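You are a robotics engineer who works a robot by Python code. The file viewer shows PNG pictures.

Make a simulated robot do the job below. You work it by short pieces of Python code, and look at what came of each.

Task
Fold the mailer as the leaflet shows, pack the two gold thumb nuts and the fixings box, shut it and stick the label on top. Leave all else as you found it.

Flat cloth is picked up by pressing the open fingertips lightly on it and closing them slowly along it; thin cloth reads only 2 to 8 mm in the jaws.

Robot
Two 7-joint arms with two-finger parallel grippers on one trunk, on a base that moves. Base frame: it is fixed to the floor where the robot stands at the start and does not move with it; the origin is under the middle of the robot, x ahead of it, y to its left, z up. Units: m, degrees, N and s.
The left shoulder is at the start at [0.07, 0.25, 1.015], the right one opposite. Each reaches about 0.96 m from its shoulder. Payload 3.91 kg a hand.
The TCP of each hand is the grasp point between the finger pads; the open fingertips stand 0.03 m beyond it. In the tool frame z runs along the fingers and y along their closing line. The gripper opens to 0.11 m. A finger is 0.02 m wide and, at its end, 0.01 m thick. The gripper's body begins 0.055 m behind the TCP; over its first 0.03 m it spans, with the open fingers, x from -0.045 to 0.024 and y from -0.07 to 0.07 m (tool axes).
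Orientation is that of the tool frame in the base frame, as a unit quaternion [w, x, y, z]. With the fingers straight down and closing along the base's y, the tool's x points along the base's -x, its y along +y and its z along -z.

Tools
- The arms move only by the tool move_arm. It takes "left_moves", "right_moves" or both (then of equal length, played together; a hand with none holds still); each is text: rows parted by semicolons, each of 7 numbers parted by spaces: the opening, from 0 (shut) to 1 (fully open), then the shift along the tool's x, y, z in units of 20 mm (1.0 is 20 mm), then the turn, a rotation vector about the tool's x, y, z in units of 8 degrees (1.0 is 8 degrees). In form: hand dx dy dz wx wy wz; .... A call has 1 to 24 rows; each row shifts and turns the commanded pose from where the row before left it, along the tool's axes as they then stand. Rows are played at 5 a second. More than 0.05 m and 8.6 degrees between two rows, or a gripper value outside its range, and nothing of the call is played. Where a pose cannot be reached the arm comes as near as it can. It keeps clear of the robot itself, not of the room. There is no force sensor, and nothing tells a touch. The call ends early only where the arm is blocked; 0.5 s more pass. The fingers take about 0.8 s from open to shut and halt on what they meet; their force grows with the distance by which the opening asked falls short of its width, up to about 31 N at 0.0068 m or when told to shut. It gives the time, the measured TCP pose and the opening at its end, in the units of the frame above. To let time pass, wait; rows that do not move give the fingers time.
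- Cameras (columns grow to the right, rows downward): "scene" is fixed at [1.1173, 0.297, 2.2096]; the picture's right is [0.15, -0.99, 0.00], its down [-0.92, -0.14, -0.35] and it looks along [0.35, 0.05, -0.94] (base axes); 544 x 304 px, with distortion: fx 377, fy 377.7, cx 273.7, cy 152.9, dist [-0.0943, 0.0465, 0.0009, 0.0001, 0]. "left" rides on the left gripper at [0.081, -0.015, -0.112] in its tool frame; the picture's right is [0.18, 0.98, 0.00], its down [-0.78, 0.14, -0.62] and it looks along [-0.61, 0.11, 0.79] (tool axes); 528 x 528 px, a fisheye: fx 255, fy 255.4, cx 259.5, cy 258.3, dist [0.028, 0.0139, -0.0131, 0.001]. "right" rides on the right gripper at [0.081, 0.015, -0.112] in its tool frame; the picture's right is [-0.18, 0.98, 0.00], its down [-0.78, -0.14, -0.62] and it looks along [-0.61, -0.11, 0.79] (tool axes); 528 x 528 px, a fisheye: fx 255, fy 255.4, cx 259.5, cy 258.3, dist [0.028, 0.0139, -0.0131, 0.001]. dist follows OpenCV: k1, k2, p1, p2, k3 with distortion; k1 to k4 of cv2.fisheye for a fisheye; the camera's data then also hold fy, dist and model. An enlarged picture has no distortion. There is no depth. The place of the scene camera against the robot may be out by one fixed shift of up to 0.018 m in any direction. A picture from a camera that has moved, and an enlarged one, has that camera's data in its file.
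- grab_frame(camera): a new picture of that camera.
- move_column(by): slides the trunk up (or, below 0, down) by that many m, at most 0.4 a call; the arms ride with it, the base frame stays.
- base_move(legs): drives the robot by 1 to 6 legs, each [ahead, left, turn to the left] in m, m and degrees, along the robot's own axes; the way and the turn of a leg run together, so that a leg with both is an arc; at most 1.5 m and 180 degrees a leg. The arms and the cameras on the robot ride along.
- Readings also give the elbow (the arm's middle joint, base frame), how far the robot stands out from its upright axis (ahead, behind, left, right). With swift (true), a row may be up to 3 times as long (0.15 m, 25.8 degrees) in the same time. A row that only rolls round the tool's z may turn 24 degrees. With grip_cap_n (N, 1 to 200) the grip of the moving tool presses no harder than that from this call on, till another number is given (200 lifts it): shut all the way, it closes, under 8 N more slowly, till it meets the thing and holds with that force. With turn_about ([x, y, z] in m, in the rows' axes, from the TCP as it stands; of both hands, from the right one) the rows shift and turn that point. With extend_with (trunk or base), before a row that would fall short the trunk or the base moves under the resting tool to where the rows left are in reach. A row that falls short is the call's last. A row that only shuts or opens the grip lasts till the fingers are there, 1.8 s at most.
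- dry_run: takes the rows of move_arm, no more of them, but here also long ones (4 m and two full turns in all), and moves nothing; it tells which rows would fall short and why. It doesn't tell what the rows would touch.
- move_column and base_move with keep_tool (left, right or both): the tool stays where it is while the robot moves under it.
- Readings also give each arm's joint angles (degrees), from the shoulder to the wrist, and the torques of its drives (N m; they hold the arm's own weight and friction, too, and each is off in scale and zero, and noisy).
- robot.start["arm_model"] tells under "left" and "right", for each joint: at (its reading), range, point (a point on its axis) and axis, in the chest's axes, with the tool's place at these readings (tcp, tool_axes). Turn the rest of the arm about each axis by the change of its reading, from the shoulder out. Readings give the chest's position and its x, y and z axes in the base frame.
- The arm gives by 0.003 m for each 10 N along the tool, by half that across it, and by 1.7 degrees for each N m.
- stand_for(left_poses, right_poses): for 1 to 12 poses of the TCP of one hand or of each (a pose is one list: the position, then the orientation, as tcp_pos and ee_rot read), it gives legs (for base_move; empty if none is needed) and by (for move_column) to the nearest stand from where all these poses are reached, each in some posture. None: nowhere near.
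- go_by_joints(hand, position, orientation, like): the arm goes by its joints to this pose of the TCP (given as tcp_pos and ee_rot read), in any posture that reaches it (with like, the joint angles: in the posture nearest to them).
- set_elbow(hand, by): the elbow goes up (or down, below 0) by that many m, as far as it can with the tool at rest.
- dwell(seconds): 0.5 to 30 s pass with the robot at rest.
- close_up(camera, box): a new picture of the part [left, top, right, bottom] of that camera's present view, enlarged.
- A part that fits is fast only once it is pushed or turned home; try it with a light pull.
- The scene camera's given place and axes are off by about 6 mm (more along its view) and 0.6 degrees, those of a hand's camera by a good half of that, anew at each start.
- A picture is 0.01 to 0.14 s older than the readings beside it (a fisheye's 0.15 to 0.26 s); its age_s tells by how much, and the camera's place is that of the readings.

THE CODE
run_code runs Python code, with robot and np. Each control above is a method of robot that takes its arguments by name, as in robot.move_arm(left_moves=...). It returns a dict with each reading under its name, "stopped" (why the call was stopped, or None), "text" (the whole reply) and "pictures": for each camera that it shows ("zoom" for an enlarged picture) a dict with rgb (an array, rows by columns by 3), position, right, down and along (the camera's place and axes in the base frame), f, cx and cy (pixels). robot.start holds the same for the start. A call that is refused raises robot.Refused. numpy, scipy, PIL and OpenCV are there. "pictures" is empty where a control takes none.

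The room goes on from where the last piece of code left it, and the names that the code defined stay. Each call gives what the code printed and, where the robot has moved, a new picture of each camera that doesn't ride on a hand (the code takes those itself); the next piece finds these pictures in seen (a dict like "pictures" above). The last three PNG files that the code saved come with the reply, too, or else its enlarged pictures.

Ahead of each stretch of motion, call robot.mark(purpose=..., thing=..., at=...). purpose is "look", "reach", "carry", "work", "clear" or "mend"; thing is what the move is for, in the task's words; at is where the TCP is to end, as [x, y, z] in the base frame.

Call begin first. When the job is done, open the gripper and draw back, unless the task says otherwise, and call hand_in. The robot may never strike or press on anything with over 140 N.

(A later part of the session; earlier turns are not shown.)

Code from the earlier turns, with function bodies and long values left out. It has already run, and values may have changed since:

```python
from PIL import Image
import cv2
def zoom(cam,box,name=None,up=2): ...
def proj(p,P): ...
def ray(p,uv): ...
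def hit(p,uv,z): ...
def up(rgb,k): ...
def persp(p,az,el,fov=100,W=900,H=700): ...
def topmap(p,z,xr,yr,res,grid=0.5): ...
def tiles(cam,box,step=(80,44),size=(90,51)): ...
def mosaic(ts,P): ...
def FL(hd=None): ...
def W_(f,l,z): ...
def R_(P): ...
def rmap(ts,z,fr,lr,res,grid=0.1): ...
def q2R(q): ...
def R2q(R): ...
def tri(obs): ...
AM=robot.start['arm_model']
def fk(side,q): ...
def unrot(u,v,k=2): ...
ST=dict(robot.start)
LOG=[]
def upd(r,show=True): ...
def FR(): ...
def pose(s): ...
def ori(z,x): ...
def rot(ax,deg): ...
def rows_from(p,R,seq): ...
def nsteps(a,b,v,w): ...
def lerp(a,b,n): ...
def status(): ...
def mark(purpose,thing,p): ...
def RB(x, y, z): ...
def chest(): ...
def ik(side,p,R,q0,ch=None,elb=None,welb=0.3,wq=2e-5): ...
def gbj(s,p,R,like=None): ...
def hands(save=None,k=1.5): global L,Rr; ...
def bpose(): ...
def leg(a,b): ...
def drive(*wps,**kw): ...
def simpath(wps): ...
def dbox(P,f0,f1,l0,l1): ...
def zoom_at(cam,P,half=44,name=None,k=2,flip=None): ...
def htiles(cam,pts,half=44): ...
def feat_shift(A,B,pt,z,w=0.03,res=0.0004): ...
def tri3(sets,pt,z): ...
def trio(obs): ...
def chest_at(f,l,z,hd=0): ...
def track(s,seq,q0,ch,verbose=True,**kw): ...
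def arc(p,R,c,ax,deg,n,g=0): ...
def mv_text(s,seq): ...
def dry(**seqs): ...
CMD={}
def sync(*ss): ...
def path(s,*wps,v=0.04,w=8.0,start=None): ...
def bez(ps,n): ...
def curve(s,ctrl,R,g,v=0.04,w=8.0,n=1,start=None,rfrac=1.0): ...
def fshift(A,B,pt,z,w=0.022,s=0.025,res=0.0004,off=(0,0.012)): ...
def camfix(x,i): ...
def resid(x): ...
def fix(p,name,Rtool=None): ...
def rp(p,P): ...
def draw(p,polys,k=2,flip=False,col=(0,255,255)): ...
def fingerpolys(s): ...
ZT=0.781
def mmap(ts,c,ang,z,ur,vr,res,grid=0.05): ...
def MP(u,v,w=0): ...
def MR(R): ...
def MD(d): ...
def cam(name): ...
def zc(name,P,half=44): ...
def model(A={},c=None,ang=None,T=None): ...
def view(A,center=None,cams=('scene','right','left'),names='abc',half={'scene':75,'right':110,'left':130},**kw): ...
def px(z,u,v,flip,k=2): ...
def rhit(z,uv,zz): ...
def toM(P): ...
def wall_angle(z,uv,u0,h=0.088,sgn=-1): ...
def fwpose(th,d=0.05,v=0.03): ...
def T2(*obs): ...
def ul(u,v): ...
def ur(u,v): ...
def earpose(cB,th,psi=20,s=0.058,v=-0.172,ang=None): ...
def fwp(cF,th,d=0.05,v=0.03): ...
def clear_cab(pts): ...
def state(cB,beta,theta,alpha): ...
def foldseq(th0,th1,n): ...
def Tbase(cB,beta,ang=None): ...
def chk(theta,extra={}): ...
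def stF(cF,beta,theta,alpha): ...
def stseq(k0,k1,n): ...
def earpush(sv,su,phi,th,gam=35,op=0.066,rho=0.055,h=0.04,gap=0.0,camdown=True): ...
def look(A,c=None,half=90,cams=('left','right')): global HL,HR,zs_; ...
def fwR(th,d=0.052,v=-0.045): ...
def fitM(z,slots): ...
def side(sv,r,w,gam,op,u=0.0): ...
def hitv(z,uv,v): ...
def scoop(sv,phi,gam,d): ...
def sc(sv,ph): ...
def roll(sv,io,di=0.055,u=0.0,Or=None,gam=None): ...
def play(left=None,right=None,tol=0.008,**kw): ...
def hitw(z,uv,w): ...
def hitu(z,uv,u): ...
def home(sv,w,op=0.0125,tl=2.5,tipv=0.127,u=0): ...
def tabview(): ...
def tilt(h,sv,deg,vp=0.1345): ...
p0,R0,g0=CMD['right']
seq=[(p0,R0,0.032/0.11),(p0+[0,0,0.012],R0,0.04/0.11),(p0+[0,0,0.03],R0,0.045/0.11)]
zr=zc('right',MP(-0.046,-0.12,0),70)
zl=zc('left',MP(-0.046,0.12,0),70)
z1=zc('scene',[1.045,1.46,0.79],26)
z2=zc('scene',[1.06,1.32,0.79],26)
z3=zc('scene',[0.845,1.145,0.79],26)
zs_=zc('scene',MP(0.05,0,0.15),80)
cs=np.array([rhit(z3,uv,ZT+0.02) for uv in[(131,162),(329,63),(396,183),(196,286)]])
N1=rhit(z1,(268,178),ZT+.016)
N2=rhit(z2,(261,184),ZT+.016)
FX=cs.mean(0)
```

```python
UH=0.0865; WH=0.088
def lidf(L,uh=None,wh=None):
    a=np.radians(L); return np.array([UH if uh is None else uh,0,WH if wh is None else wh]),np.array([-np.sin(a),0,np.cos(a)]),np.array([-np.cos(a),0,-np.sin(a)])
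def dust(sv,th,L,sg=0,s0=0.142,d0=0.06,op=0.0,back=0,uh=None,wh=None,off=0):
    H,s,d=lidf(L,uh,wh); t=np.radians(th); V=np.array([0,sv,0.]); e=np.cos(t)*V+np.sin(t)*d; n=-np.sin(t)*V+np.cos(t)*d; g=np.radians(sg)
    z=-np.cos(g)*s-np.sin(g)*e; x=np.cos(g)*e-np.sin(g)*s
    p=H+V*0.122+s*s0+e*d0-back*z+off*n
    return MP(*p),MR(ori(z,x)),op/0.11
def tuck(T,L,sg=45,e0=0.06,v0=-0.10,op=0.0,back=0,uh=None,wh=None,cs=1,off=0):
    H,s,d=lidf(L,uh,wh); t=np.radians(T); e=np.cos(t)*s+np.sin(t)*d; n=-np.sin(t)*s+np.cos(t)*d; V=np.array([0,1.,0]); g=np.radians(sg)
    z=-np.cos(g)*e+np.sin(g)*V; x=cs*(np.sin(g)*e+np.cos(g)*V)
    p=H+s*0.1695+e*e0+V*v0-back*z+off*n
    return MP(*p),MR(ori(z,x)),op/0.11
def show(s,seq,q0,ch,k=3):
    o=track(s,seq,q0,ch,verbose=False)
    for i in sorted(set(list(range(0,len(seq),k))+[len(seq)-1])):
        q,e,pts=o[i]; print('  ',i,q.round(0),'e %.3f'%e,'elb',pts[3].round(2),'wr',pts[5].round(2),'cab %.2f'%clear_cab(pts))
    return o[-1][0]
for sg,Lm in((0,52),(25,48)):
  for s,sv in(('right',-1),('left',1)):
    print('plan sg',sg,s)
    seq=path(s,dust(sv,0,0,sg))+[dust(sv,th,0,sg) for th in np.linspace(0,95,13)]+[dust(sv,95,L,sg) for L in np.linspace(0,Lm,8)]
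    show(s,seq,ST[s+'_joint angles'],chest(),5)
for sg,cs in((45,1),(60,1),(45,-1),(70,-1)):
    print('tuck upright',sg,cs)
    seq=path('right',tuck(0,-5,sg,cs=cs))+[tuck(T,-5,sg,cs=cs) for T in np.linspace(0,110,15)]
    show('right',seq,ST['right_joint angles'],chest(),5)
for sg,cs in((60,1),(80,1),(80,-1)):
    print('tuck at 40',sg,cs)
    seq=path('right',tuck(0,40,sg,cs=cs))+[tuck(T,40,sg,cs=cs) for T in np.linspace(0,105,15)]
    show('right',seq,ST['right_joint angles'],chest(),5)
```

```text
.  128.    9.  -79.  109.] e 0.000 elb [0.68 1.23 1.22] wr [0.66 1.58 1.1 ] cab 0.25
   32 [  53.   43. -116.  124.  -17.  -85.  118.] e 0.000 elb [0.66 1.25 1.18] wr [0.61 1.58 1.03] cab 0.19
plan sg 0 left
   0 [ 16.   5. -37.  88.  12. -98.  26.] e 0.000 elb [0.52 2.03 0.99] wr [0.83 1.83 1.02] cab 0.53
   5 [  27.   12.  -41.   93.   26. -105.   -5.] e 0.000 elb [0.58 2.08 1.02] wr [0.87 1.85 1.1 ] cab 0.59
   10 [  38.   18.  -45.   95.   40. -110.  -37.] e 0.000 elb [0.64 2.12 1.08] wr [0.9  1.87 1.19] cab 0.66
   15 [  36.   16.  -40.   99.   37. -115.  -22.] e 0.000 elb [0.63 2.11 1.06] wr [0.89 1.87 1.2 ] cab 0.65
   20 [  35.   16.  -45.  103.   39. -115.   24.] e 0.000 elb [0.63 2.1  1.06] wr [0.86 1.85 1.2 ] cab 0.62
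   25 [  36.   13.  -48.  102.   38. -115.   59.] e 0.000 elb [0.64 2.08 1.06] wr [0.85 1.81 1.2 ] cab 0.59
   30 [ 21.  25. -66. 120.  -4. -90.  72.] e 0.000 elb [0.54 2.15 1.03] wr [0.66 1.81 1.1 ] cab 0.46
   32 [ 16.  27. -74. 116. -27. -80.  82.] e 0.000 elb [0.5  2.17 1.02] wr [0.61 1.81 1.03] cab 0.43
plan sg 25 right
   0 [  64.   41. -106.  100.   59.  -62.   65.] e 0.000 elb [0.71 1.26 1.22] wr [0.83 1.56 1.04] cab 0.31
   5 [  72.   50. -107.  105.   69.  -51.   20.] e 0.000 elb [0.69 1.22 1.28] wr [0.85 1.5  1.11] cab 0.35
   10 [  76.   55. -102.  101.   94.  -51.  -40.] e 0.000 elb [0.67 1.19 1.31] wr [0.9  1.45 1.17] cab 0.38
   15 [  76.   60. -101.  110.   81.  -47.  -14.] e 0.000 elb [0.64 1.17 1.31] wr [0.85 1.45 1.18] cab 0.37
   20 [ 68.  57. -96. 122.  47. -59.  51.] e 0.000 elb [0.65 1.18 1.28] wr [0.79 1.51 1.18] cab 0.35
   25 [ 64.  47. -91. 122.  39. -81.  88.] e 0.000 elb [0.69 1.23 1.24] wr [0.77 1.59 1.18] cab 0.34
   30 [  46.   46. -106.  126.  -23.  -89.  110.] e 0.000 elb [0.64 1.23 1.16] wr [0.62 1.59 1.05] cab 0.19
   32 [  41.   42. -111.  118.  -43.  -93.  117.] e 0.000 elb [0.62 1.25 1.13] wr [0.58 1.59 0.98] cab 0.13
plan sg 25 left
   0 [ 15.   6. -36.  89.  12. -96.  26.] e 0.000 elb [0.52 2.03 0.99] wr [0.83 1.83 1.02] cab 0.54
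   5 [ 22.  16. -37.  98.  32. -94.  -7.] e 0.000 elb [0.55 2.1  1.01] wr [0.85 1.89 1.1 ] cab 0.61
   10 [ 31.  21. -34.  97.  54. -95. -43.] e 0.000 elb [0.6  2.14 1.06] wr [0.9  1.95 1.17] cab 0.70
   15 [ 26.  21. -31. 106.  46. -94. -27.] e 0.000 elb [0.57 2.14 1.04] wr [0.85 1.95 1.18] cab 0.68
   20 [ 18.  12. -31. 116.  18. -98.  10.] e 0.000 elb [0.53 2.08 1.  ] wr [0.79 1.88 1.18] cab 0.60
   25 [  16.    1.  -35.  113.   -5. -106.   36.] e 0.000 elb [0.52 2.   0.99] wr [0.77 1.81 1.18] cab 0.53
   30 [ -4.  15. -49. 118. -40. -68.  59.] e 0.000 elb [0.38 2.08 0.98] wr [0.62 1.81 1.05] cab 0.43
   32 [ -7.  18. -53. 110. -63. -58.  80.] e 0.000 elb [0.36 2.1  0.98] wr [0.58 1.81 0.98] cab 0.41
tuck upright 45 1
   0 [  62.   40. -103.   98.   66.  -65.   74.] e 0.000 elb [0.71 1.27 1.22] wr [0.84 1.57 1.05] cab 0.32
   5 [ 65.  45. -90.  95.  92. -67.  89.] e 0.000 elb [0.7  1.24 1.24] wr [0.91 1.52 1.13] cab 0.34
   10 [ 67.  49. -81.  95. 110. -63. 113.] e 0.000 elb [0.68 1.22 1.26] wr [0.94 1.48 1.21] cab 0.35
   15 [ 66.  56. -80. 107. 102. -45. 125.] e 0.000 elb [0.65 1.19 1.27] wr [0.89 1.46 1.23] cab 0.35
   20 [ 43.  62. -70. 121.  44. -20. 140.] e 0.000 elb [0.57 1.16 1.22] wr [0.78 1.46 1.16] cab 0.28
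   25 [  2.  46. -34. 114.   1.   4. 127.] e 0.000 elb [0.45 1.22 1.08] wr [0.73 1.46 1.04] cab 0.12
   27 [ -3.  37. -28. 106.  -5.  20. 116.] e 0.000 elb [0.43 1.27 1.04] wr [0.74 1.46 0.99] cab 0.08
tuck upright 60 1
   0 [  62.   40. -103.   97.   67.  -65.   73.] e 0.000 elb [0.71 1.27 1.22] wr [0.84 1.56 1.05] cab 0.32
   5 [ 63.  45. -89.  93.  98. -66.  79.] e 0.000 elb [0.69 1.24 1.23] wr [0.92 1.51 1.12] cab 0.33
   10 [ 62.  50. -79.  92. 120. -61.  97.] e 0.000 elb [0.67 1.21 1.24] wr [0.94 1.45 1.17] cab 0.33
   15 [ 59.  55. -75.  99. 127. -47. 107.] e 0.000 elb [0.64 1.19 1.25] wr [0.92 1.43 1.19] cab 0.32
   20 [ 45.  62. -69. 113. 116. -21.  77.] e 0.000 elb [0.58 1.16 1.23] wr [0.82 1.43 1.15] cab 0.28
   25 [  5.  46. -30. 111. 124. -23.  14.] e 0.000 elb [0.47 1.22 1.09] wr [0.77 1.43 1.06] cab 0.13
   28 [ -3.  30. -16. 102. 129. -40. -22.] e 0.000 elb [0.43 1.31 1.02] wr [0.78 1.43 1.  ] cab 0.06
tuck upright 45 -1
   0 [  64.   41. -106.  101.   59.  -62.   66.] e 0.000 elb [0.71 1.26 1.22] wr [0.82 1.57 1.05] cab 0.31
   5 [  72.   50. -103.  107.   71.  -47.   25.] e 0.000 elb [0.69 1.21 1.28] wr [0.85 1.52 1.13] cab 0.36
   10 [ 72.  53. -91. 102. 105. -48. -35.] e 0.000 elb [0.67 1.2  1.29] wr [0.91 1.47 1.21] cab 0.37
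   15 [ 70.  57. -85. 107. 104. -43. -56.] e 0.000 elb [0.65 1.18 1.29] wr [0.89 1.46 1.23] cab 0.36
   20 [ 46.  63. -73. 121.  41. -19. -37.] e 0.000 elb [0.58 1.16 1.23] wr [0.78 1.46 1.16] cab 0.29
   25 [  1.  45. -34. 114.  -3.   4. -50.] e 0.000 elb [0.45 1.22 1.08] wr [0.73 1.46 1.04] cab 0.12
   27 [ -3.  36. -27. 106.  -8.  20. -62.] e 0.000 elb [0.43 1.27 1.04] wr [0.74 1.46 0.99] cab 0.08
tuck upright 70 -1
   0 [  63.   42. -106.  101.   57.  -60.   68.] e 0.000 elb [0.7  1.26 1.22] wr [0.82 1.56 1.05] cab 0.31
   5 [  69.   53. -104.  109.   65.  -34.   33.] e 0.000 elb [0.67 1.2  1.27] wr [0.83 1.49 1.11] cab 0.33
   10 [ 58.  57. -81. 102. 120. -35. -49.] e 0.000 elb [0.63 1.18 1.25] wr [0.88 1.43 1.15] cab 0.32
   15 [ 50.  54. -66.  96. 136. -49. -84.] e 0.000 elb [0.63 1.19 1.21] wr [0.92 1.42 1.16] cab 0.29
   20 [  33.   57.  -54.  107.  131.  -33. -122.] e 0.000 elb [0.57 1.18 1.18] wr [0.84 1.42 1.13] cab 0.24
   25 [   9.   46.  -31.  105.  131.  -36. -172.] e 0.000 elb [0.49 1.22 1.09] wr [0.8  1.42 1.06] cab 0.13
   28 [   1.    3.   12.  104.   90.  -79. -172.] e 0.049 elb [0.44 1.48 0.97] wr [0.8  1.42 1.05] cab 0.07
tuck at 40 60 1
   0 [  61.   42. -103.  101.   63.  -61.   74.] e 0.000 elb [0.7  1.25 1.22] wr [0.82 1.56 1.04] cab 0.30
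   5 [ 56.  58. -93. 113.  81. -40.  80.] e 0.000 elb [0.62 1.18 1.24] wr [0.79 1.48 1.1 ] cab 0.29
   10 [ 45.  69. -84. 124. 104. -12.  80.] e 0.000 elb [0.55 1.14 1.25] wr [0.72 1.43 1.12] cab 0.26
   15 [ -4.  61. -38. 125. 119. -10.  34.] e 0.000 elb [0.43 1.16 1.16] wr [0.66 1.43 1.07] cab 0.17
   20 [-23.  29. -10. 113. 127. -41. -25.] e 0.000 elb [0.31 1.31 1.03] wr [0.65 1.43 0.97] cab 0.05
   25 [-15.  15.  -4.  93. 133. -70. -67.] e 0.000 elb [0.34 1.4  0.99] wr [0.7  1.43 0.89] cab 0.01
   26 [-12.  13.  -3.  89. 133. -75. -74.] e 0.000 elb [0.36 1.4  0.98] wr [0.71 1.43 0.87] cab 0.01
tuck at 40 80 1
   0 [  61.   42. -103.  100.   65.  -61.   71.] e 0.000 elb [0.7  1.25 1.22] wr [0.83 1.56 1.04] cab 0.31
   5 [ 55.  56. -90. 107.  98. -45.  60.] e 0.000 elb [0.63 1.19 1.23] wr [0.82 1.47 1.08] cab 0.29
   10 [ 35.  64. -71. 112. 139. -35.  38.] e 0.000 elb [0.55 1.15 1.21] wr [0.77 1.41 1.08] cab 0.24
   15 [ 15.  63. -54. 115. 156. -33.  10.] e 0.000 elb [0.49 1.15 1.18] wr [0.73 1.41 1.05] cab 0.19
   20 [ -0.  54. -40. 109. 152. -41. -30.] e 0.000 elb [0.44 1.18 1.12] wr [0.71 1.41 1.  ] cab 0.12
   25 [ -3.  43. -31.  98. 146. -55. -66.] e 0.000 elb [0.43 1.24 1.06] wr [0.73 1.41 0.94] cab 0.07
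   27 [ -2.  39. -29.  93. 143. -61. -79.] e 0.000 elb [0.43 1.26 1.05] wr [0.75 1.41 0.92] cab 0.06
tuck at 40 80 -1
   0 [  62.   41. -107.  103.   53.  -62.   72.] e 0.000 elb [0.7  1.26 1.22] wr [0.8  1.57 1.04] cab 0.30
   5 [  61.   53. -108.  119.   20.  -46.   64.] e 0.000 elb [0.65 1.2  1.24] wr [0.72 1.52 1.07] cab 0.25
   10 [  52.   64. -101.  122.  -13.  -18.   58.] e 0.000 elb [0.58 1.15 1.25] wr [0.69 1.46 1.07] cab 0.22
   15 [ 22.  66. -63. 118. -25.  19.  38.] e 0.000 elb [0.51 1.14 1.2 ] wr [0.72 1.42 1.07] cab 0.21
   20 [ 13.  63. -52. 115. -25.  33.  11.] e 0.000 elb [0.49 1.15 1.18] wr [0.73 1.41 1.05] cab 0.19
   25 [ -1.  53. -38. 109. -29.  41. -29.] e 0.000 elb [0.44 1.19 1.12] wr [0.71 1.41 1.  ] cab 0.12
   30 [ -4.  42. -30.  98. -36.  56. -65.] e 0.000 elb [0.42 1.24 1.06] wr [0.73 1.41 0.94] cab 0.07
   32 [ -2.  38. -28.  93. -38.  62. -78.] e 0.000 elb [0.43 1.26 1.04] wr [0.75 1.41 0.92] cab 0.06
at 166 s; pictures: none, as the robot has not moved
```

```python
for sg in(55,50):
    s,sv='left',1
    D=lambda th,L,**k: dust(sv,th,L,sg,s0=0.12,d0=0.068,**k)
    seq=path(s,(MP(0,0.135,0.13),None,None),D(0,-5,back=0.07),D(0,-5))
    n0=len(seq); seq+=[D(th,0) for th in np.linspace(0,95,13)]+[D(95,L) for L in np.linspace(0,33,6)]
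    print(sg,n0); show(s,seq,ST[s+'_joint angles'],chest(),3)
sg=55
dry(left=[(MP(0,0.135,0.13),CMD['left'][1],0.3),D(0,-5,back=0.07),D(0,-5),D(30,0),D(60,0),D(95,0),D(95,16),D(95,33)])
```

```text
55 18
   0 [  15.    4.  -35.   91.   10. -102.   33.] e 0.000 elb [0.52 2.02 0.99] wr [0.82 1.82 1.03] cab 0.53
   3 [  17.    6.  -33.  101.   15. -109.   28.] e 0.000 elb [0.53 2.04 0.99] wr [0.82 1.85 1.11] cab 0.56
   6 [ 17.  13. -28. 106.  29. -98.   8.] e 0.000 elb [0.52 2.09 1.  ] wr [0.83 1.91 1.13] cab 0.62
   9 [ 18.  19. -22. 105.  47. -90. -15.] e 0.000 elb [0.53 2.12 1.01] wr [0.85 1.98 1.14] cab 0.69
   12 [ 21.  21. -16.  98.  66. -89. -41.] e 0.000 elb [0.54 2.14 1.02] wr [0.88 2.05 1.14] cab 0.71
   15 [ 27.  21. -13.  86.  81. -96. -66.] e 0.000 elb [0.58 2.15 1.04] wr [0.93 2.1  1.14] cab 0.72
   18 [ 22.  17. -16.  88.  76. -88. -70.] e 0.000 elb [0.56 2.12 1.02] wr [0.91 2.04 1.1 ] cab 0.70
   21 [  9.  15. -11. 105.  60. -75. -51.] e 0.000 elb [0.48 2.1  0.99] wr [0.82 2.02 1.1 ] cab 0.68
   24 [ -2.   5. -10. 116.  34. -66. -33.] e 0.000 elb [0.4  2.03 0.97] wr [0.75 1.97 1.1 ] cab 0.61
   27 [-11. -13. -11. 121.   1. -59. -19.] e 0.000 elb [0.35 1.9  0.98] wr [0.7  1.89 1.1 ] cab 0.50
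   30 [-15. -23. -19. 116. -36. -52.  11.] e 0.000 elb [0.33 1.83 1.01] wr [0.69 1.8  1.1 ] cab 0.43
   33 [-24. -21. -19. 114. -45. -29.  21.] e 0.000 elb [0.27 1.84 1.02] wr [0.64 1.8  1.04] cab 0.42
   36 [ -21.   -1.  -31.  103. -104.  -32.   97.] e 0.000 elb [0.28 1.97 0.99] wr [0.6  1.8  0.94] cab 0.41
50 18
   0 [  15.    4.  -35.   91.   10. -102.   33.] e 0.000 elb [0.52 2.02 0.99] wr [0.82 1.82 1.03] cab 0.53
   3 [  17.    6.  -33.  101.   15. -109.   28.] e 0.000 elb [0.53 2.04 0.99] wr [0.82 1.84 1.11] cab 0.56
   6 [  18.   13.  -29.  105.   29. -100.    8.] e 0.000 elb [0.53 2.08 1.  ] wr [0.83 1.91 1.13] cab 0.62
   9 [ 19.  18. -23. 104.  45. -93. -14.] e 0.000 elb [0.54 2.12 1.01] wr [0.85 1.98 1.15] cab 0.68
   12 [ 22.  21. -18.  98.  63. -92. -39.] e 0.000 elb [0.55 2.14 1.03] wr [0.89 2.04 1.15] cab 0.71
   15 [ 28.  22. -15.  87.  78. -97. -64.] e 0.000 elb [0.59 2.15 1.05] wr [0.94 2.09 1.16] cab 0.72
   18 [ 23.  18. -18.  90.  72. -89. -67.] e 0.000 elb [0.56 2.12 1.03] wr [0.91 2.03 1.11] cab 0.71
   21 [ 11.  16. -14. 106.  56. -77. -47.] e 0.000 elb [0.49 2.11 0.99] wr [0.83 2.02 1.11] cab 0.68
   24 [  1.   7. -13. 117.  31. -71. -28.] e 0.000 elb [0.42 2.04 0.97] wr [0.75 1.96 1.11] cab 0.61
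   27 [ -8.  -8. -15. 121.  -1. -66. -12.] e 0.000 elb [0.37 1.93 0.97] wr [0.71 1.89 1.11] cab 0.52
   30 [-12. -23. -19. 116. -35. -60.  10.] e 0.000 elb [0.35 1.84 1.01] wr [0.7  1.8  1.11] cab 0.43
   33 [-21. -19. -21. 116. -42. -39.  20.] e 0.000 elb [0.29 1.86 1.01] wr [0.65 1.8  1.06] cab 0.43
   36 [-23.  -6. -27. 106. -95. -26.  85.] e 0.000 elb [0.26 1.94 1.  ] wr [0.6  1.8  0.96] cab 0.41
every row is in reach
at 166 s; pictures: scene
```

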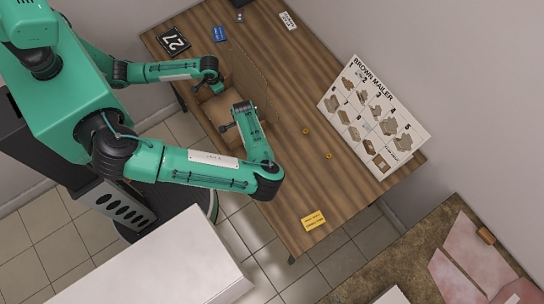

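```python
from matplotlib.path import Path as MPath
```

```text
Traceback (most recent call last):
  File "code94", line 1, in <module>
    from matplotlib.path import Path as MPath
ModuleNotFoundError: No module named 'matplotlib'
at 166 s; pictures: none, as the robot has not moved
```

```python
def cloud(A,step=0.006,skip=(),**kw):
    out={}
    for n,P in model(A,**kw).items():
        if n.startswith('slot') or n in skip: continue
        o=P[0]; U,S_,Vt=np.linalg.svd(P-P.mean(0)); a,b=Vt[0],Vt[1]; Q=np.c_[(P-o)@a,(P-o)@b].astype(np.float32)
        g=[(x,y) for x in np.arange(Q[:,0].min(),Q[:,0].max(),step) for y in np.arange(Q[:,1].min(),Q[:,1].max(),step) if cv2.pointPolygonTest(Q[:-1]*1000,(float(x*1000),float(y*1000)),False)>=0]
        g=np.array(g); E=np.concatenate([np.linspace(p,q,int(np.linalg.norm(q-p)/0.003)+2) for p,q in zip(P[:-1],P[1:])])
        out[n]=np.vstack([o+g[:,:1]*a+g[:,1:]*b,E])
    return out
def gboxes(s,op):
    h=op/2; cy=-0.015 if s=='left' else 0.015
    B={}
    for sg in(1,-1):
        B['tip%+d'%sg]=(-.01,.01,*sorted((sg*h,sg*(h+.011))),-.0,.029)
        B['fin%+d'%sg]=(-.013,.013,*sorted((sg*h,sg*(h+.018))),-.055,0)
    B['body']=(-.045,.024,-.07,.07,-.085,-.055); B['body2']=(-.045,.035,-.07,.07,-.118,-.085)
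    B['flange']=(-.042,.042,-.042,.042,-.15,-.118); B['wrist']=(-.05,.05,-.05,.05,-.24,-.15)
    B['cam']=(.068,.112,cy-.022,cy+.022,-.145,-.10); B['arm']=(.03,.075,cy-.012,cy+.012,-.145,-.118)
    return B
def gap(s,wp,C,ign=()):
    p,R,g=wp[:3]; best=[]
    for n,P in C.items():
        Q=(P-p)@R
        for bn,b in gboxes(s,g*0.11).items():
            if (bn[:3],n) in ign: continue
            lo=np.array(b[0::2]);hi=np.array(b[1::2]); d=np.maximum(lo-Q,Q-hi); dd=np.linalg.norm(np.maximum(d,0),axis=1)+np.minimum(d.max(1),0)
            best.append((dd.min()-0.0015,bn,n))
    return sorted(best)[0]
def gaps(s,seq,C,ign=()):
    print(s,' | '.join('%d:%.0f %s/%s'%(i,r[0]*1000,r[1],r[2]) for i,r in enumerate(gap(s,w,C,ign) for w in seq)))
A1=dict(F=85,B=85,Fl=90,Fr=90,Bl=90,Br=90,Sl=90,Sr=90,Il=180,Ir=180,L=0)
C1=cloud(A1)
DL=lambda th,L,**k: dust(1,th,L,55,s0=0.12,d0=0.068,**k)
RN=rot('z',25)@ori([np.sin(np.radians(5)),0,-np.cos(np.radians(5))],[-1,0,0]); print(RN[:,0])
pn=np.array([N1[0],N1[1],ZT+0.004])-0.029*RN[:,2]
p0,R0,g0=CMD['right']
sr=path('right',(p0+[0,0,0.075],None,None))
sr+=curve('right',[p0+[0,-0.10,0.11],[0.93,1.38,0.94],pn+[0,-0.03,0.09],pn-0.05*RN[:,2]],RN,0.055/0.11,start=sr[-1],v=0.045)
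gaps('right',sr,C1); show('right',sr,ST['right_joint angles'],chest(),4)
p0,R0,g0=CMD['left']; tg=DL(0,-5,back=0.075,op=0.04,uh=0.094)
sl=[(p0+[0,0,0.005],R0,0.035/0.11)]; sl+=path('left',(p0+[0,0,0.10],None,0.04/0.11),start=sl[-1],v=0.048)
sl+=curve('left',[MP(0,0.19,0.19),MP(0.02,0.27,0.24),tg[0]],tg[1],tg[2],start=sl[-1],w=8.4)
gaps('left',sl,C1); show('left',sl,ST['left_joint angles'],chest(),4); print(len(sl),len(sr))
look(A1)
```

```text
[-0.90285901 -0.42101007 -0.08715574]
right 0:14 tip+1/Ir | 1:18 tip+1/Ir | 2:22 tip+1/Sr | 3:36 body/Dr | 4:15 body/Dr | 5:-10 body/Dr | 6:0 body/Dr | 7:14 body2/Dr | 8:24 body2/Dr | 9:35 wrist/Dr
   0 [  65.   41. -105.  103.   61.  -68.   73.] e 0.000 elb [0.71 1.26 1.23] wr [0.82 1.57 1.06] cab 0.32
   4 [  71.   54. -104.  103.   69.  -65.   48.] e 0.000 elb [0.67 1.2  1.28] wr [0.87 1.46 1.12] cab 0.36
   8 [  69.   41. -100.   69.   81.  -59.   13.] e 0.000 elb [0.72 1.26 1.25] wr [1.01 1.43 1.08] cab 0.36
   9 [ 67.  35. -99.  62.  82. -56.   7.] e 0.000 elb [0.74 1.29 1.23] wr [1.02 1.45 1.05] cab 0.35
left 0:-3 body/Il | 1:11 tip-1/Il | 2:15 tip-1/Il | 3:21 tip-1/Il | 4:35 tip-1/Sl | 5:49 tip-1/Sl | 6:52 body/Dl | 7:56 body/Dl | 8:55 tip+1/Dl | 9:50 tip+1/Dl | 10:45 tip+1/Dl | 11:40 tip+1/Dl | 12:35 tip+1/Dl | 13:30 tip+1/Dl | 14:29 tip+1/Dl | 15:34 tip+1/Dl
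   0 [ 14.   4. -35.  87.   9. -97.  33.] e 0.000 elb [0.51 2.02 0.99] wr [0.82 1.82 1.  ] cab 0.52
   4 [  15.   10.  -31.  106.   19. -106.   22.] e 0.000 elb [0.52 2.06 0.99] wr [0.81 1.87 1.12] cab 0.58
   8 [ 13.  20. -21. 112.  43. -95.  -6.] e 0.000 elb [0.5  2.13 1.01] wr [0.81 1.98 1.15] cab 0.68
   12 [ 18.  24. -13. 102.  68. -92. -40.] e 0.000 elb [0.53 2.16 1.03] wr [0.86 2.08 1.16] cab 0.72
   15 [ 28.  21. -13.  84.  81. -97. -67.] e 0.000 elb [0.59 2.14 1.05] wr [0.94 2.1  1.14] cab 0.72
16 10
at 166 s; pictures: a.png, h.png
```

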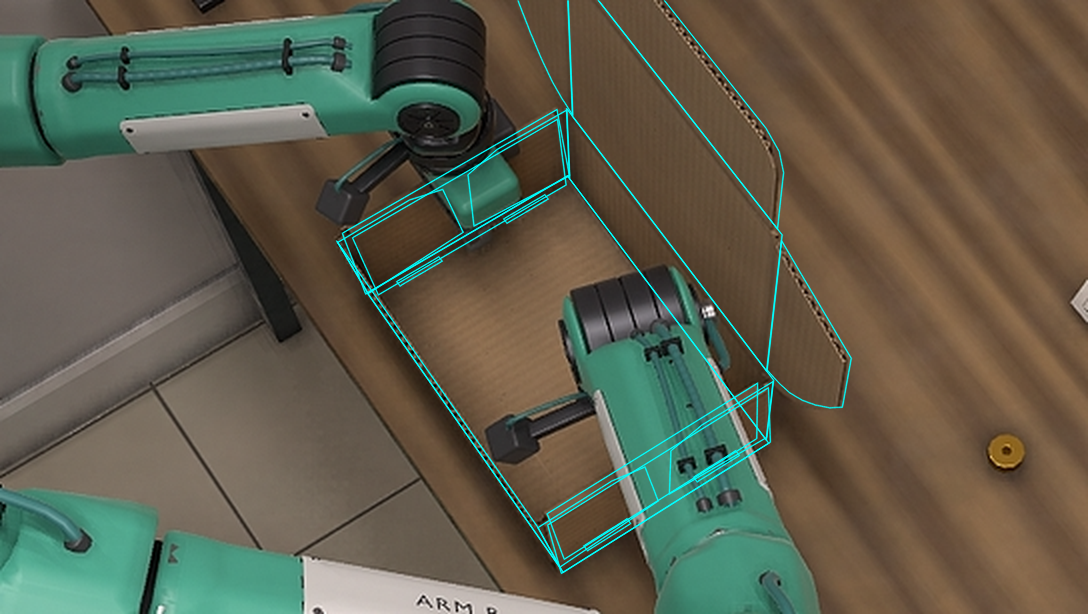

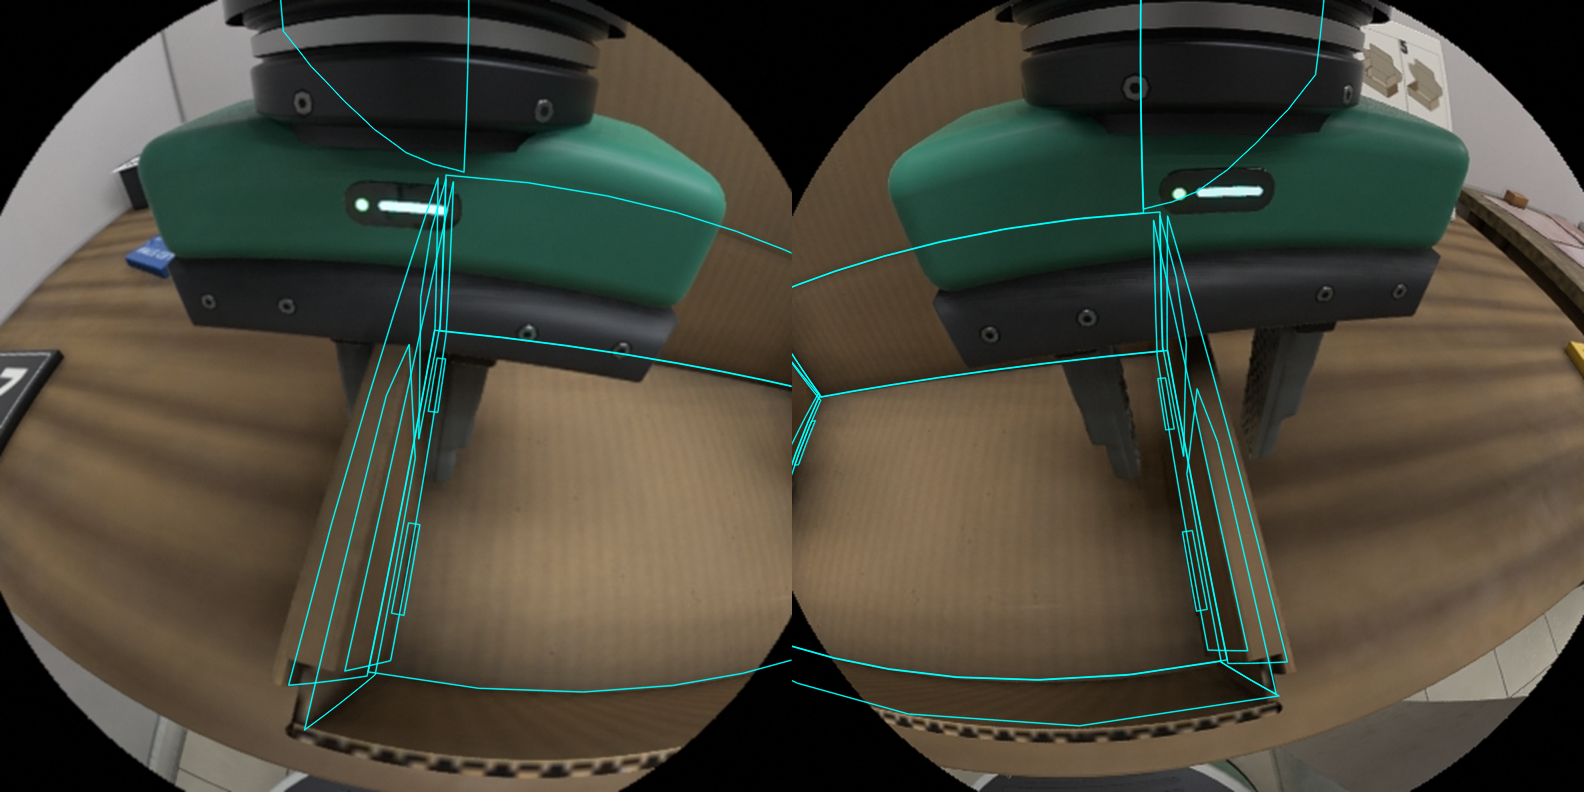

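```python
p0,R0,g0=CMD['right']
sr=path('right',(p0+[0,0,0.072],None,None))
sr+=curve('right',[p0+[0,-0.19,0.10],[0.92,1.33,0.92],pn+[0,-0.08,0.08],pn-0.05*RN[:,2]],RN,0.055/0.11,start=sr[-1],n=14)
gaps('right',sr,C1)
assert min(gap('right',w,C1)[0] for w in sr[3:])>0.02
mark('reach','first gold thumb nut',sr[-1][0])
play(left=sl,right=sr)
look(A1,MP(0.08,0,0.12),100)
zr=zc('right',N1,70)
Image.fromarray(draw(zr,[[N1],[N1-[0,0,0.016]]]+fingerpolys('right'),1.5,True)).save('z.png')
```

```text
right 0:14 tip+1/Ir | 1:16 tip+1/Ir | 2:11 tip+1/Ir | 3:25 tip+1/Sr | 4:50 body/Dr | 5:45 body/Dr | 6:39 body/Dr | 7:29 body/Dr | 8:30 body/Dr | 9:40 body2/Dr | 10:50 body2/Dr | 11:54 body2/Dr | 12:52 body2/Dr | 13:45 body2/Dr | 14:39 body2/Dr | 15:35 wrist/Dr
  left at [0.9312 1.9492 1.0359] err mm [-1.5 -0.   3. ] deg [-0.1 -0.3  0.2] w 0.04 elb [0.58 2.16 1.05] q [28, 23, -14, 86, 83, -95, -66]
  right at [1.0353 1.4556 0.8607] err mm [-0.6  0.3 -3. ] deg [0.1 0.1 0. ] w 0.0551 elb [0.74 1.29 1.24] q [68, 36, -101, 63, 83, -56, 8]
at 171 s; pictures: scene, a.png, h.png, z.png
```

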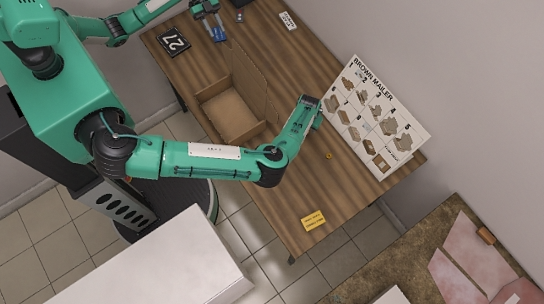

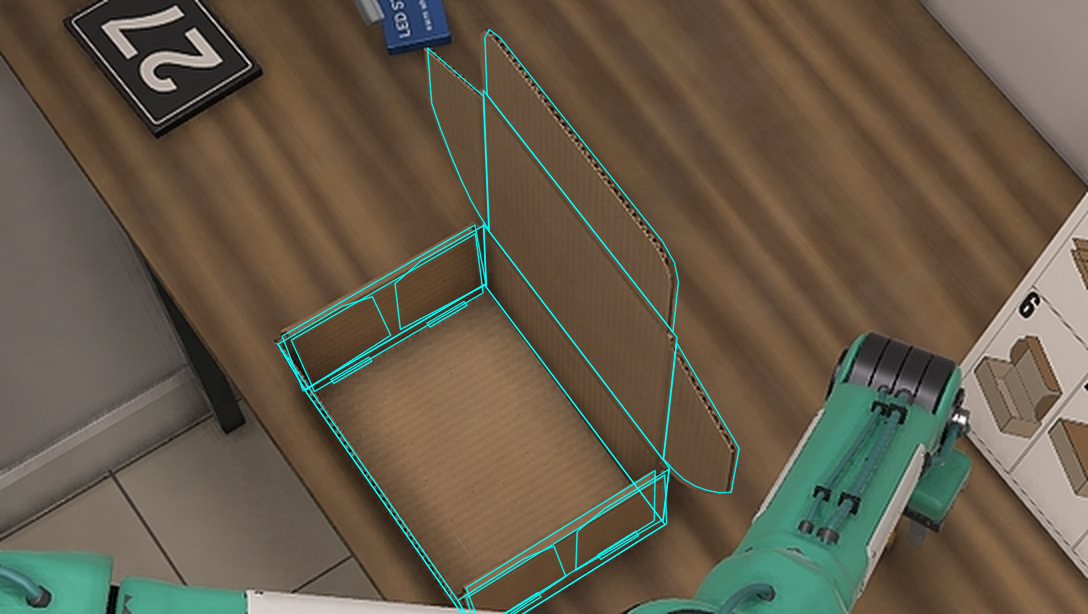

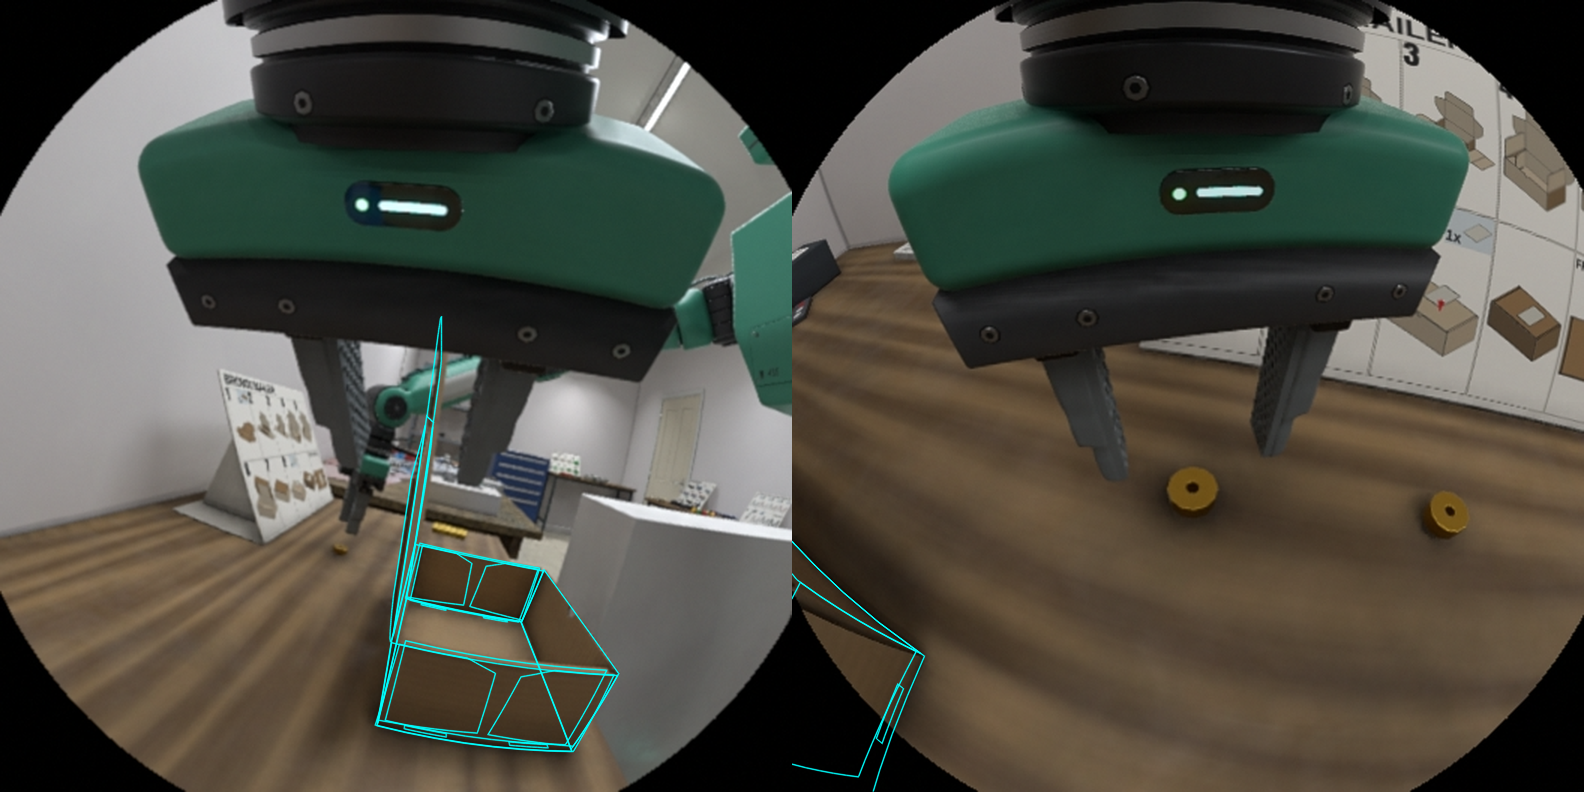

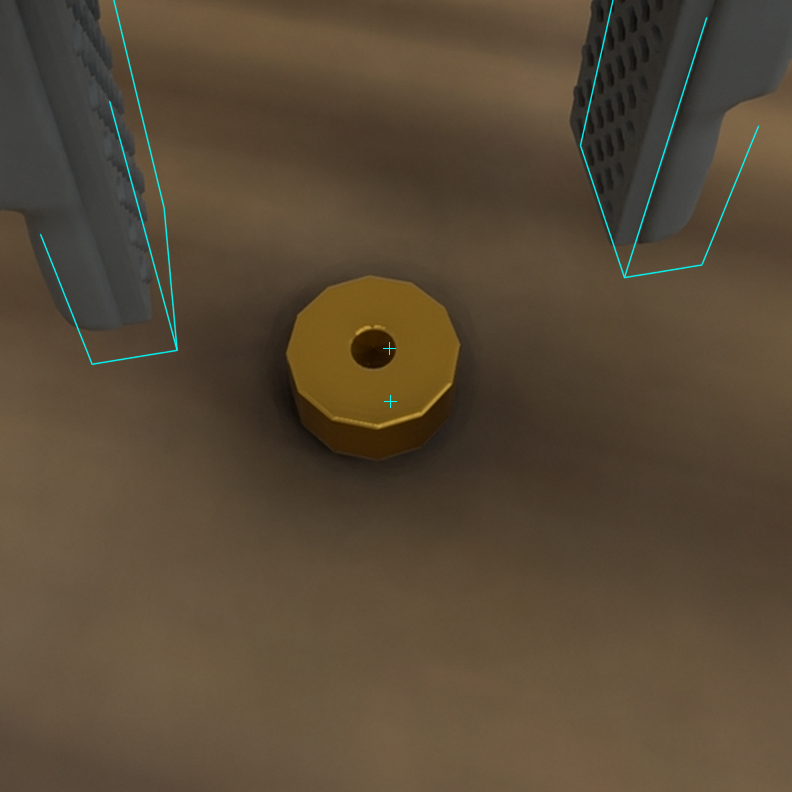

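```python
n1=rhit(zr,px(zr,373,348,True,1.5),ZT+0.016); print(n1.round(4),N1.round(4))
z2r=zc('right',N2,50); Image.fromarray(draw(z2r,[[N2]],1.5,True)).save('z.png')
e=pose('right')[0]-CMD['right'][0]
c=(n1+N1)/2; pn=np.array([c[0],c[1],ZT+0.0035])-0.029*RN[:,2]-e-0.0007*RN[:,0]
mark('reach','first gold thumb nut',pn)
seq=path('right',(pn+[0,0,0.012],RN,0.045/0.11),(pn,RN,0.042/0.11),(pn,RN,0.0))
play(right=seq)
hands('h.png')
```

```text
[1.0415 1.4605 0.797 ] [1.0421 1.4582 0.797 ]
  right at [1.041  1.4593 0.8168] err mm [0.2 1.  0.3] deg [-0.1  0.1 -0. ] w 0.0233 elb [0.74 1.32 1.21] q [64, 32, -100, 54, 84, -53, 4]
at 172 s; pictures: scene, z.png, h.png
```

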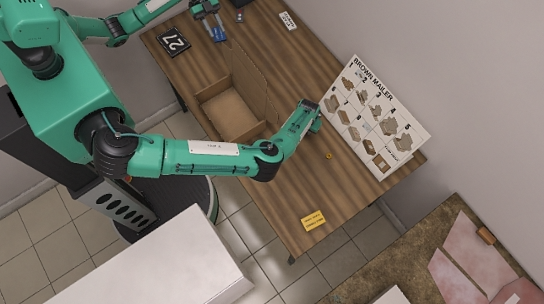

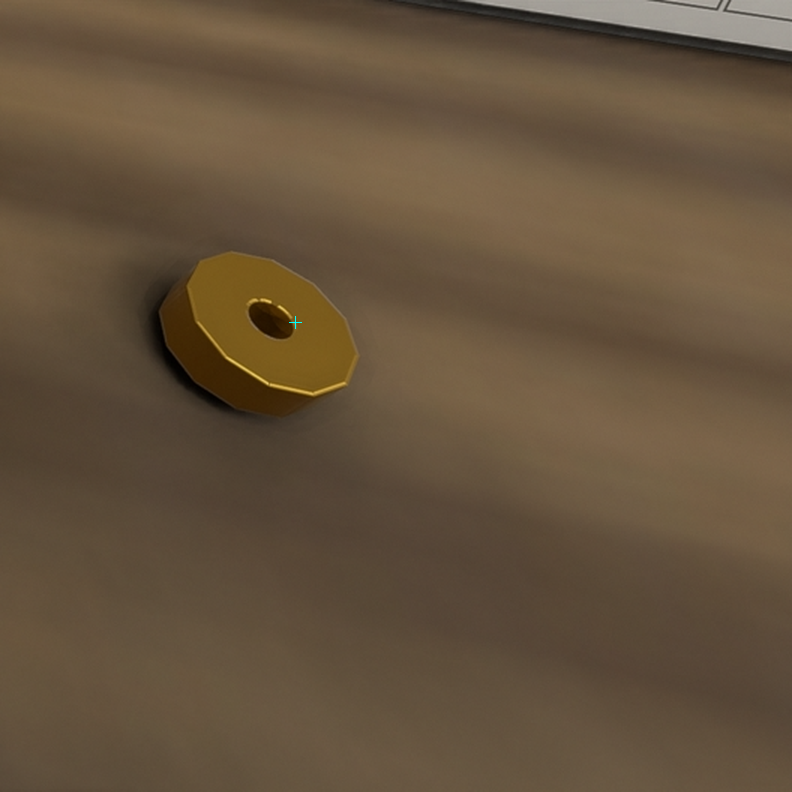

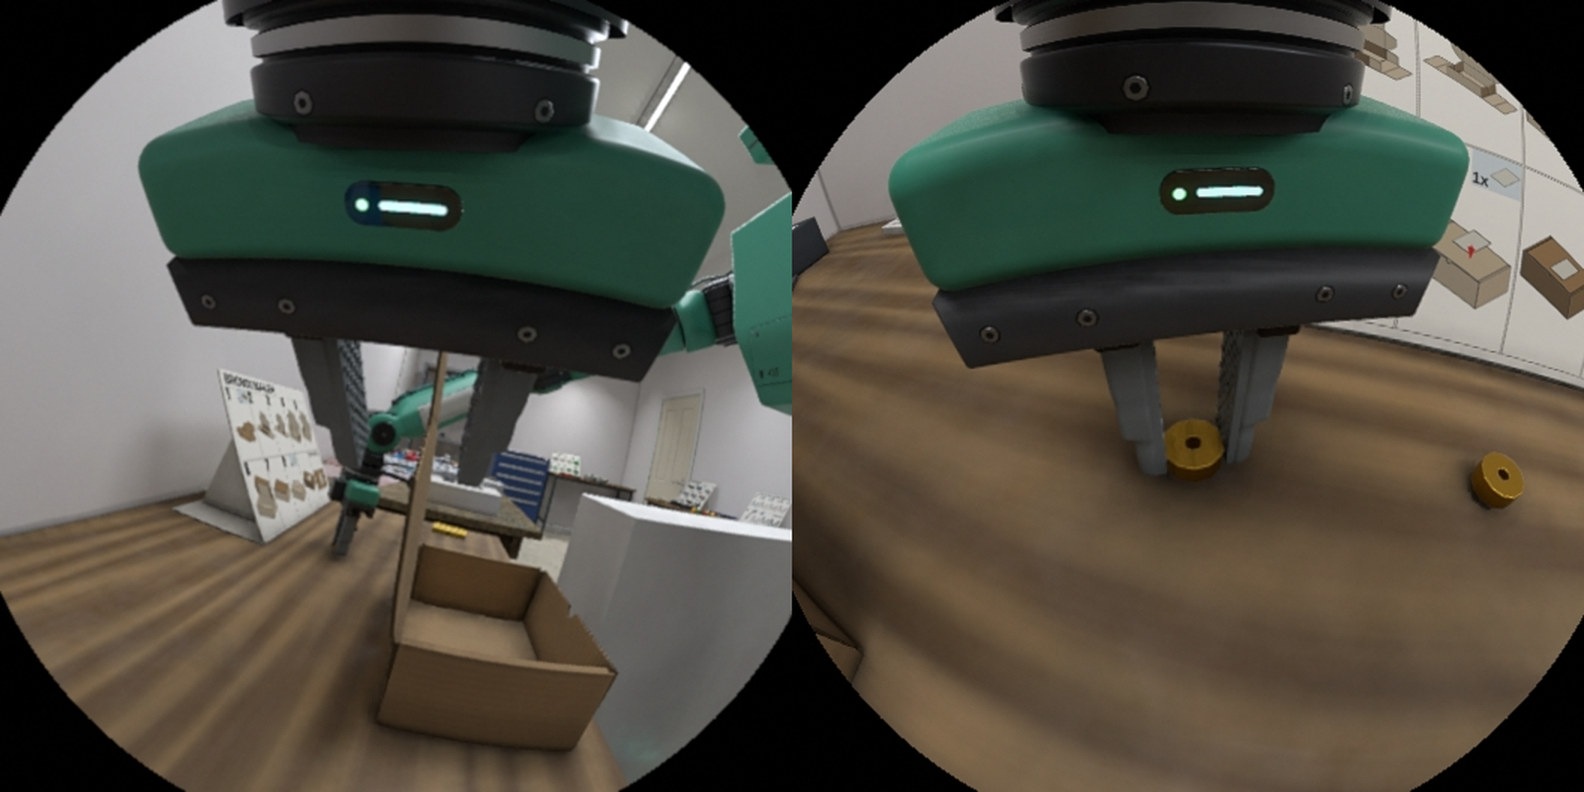

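```python
RP=rot('z',10)@ori([np.sin(np.radians(5)),0,-np.cos(np.radians(5))],[-1,0,0])
p0=CMD['right'][0]; pl=MP(0.012,-0.06,0); pl[2]=p0[2]+0.0042
def over(pa,pb,R,g,ctrl,n=None,start=None):
    return curve('right',ctrl+[pb],R,g,v=0.045,start=start)
s1=curve('right',[p0+[0,-0.02,0.07],[1.0,1.31,0.92],[0.84,1.33,0.94],[0.83,1.50,0.945],[pl[0],1.585,0.935]],RP,0,v=0.045)
s1+=curve('right',[[pl[0],pl[1],0.93],pl+[0,0,0.02]],RP,0,v=0.04,start=s1[-1])+[(pl,RP,0)]
gaps('right',s1,C1)
assert min(gap('right',w,C1)[0] for w in s1[:-2])>0.012
mark('carry','first gold thumb nut',pl)
play(right=s1)
hands('h.png')
```

```text
right 0:39 body2/Dr | 1:44 body2/Dr | 2:54 body2/Dr | 3:48 body2/Dr | 4:29 body/Dr | 5:33 body/Dr | 6:43 body/Dr | 7:45 body/Dr | 8:39 tip+1/Sr | 9:33 tip-1/Ir | 10:38 tip-1/Ir | 11:35 body/Dr | 12:21 body/Sr | 13:1 body/Sr
  right at [0.8356 1.6379 0.8184] err mm [-0.9  0.1 -2.3] deg [-0.2 -0.   0.6] w 0.0 elb [0.72 1.32 1.19] q [60, 31, -106, 95, 53, -62, 70]
at 176 s; pictures: scene, h.png
```

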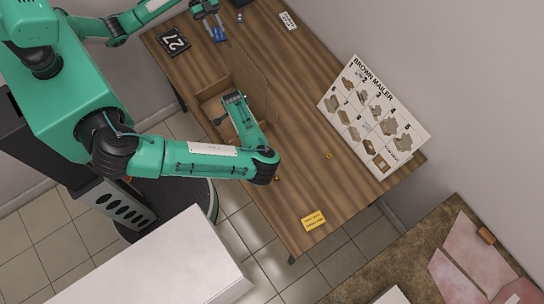

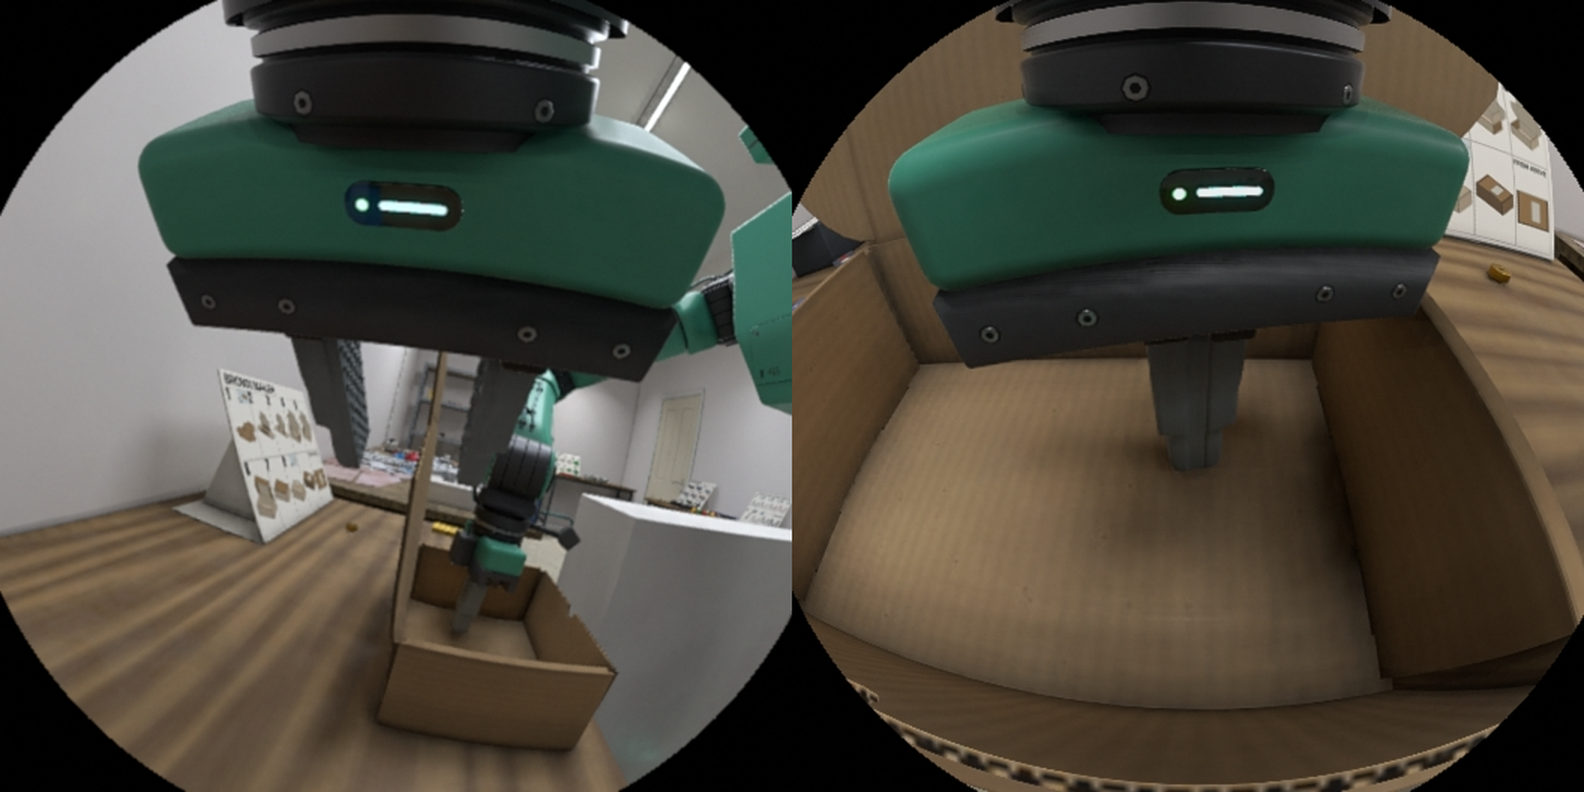

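```python
S=cam('scene'); g=rhit(S,(277,179),ZT+0.012); print(g)
z1b=zc('scene',g,26)
z2l=zc('left',N2,20); z2h=zc('right',N2,22)
Image.fromarray(z1b['rgb']).save('z.png')
Image.fromarray(np.hstack([np.rot90(z2l['rgb'],2),np.rot90(z2h['rgb'],2)])).save('h.png')
# nut height from the earlier close picture
for h in(0.010,0.012,0.014,0.016):
    top=rhit(zr,px(zr,377,427,True,1.5),ZT+h); bot=rhit(zr,px(zr,377,460,True,1.5),ZT); print(h,((top-bot)*1000).round(1), rhit(zr,px(zr,373,348,True,1.5),ZT+h).round(4), rhit(z1,(268,178),ZT+h).round(4), rhit(z2r,px(z2r,271,319,True,1.5),ZT+h).round(4), rhit(z2,(261,184),ZT+h).round(4))
print(LOG[-1])
```

```text
[0.82348686 1.35535657 0.793     ]
0.01 [ 0.3 -0.1 10. ] [1.0449 1.4615 0.791 ] [1.0442 1.4601 0.791 ] [1.0587 1.3151 0.791 ] [1.0573 1.3167 0.791 ]
0.012 [-0.7 -0.4 12. ] [1.0438 1.4612 0.793 ] [1.0435 1.4595 0.793 ] [1.0574 1.3165 0.793 ] [1.0566 1.3163 0.793 ]
0.014 [-1.7 -0.6 14. ] [1.0426 1.4608 0.795 ] [1.0428 1.4588 0.795 ] [1.0562 1.3178 0.795 ] [1.056  1.3158 0.795 ]
0.016 [-2.6 -0.9 16. ] [1.0415 1.4605 0.797 ] [1.0421 1.4582 0.797 ] [1.0549 1.3191 0.797 ] [1.0553 1.3154 0.797 ]
time: 176.0
left_tcp_pos: [2.0489, 0.6847, 1.0354]
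left_ee_rot: [0.14, 0.814, 0.351, -0.442]
left_grip_width: 0.04
left_joint angles: [27.7, 22.6, -14.0, 86.0, 82.8, -95.0, -65.9]
left_joint torques: [19.04, 6.53, 5.61, 7.16, 0.66, 0.26, 0.47]
left_elbow: [1.9533, 1.0778, 1.0481]
right_tcp_pos: [1.7586, 0.5367, 0.8184]
right_ee_rot: [0.041, 0.304, 0.952, -0.015]
right_grip_width: 0.0
right_joint angles: [60.2, 31.1, -106.2, 94.9, 53.0, -61.5, 69.5]
right_joint torques: [21.81, 5.16, 10.62, 1.57, 0.15, -0.03, -0.16]
right_elbow: [1.4535, 0.3962, 1.187]
right joints allow a turn about the tool's z of: [170.0, -260.0]
trunk travel left (down, up): [-0.801, 0.139]
robot x, y, heading: [1.4911, 0.9725, -43.8]
stands out: [0.669, 0.29, 0.474, 0.52]
chest position: [1.4962, 0.9672, 1.3656]
chest axes: [[0.7221, -0.6917, -0.0038], [0.6917, 0.7221, -0.0002], [0.0029, -0.0025, 1.0]]
at 176 s; pictures: z.png, h.png
```

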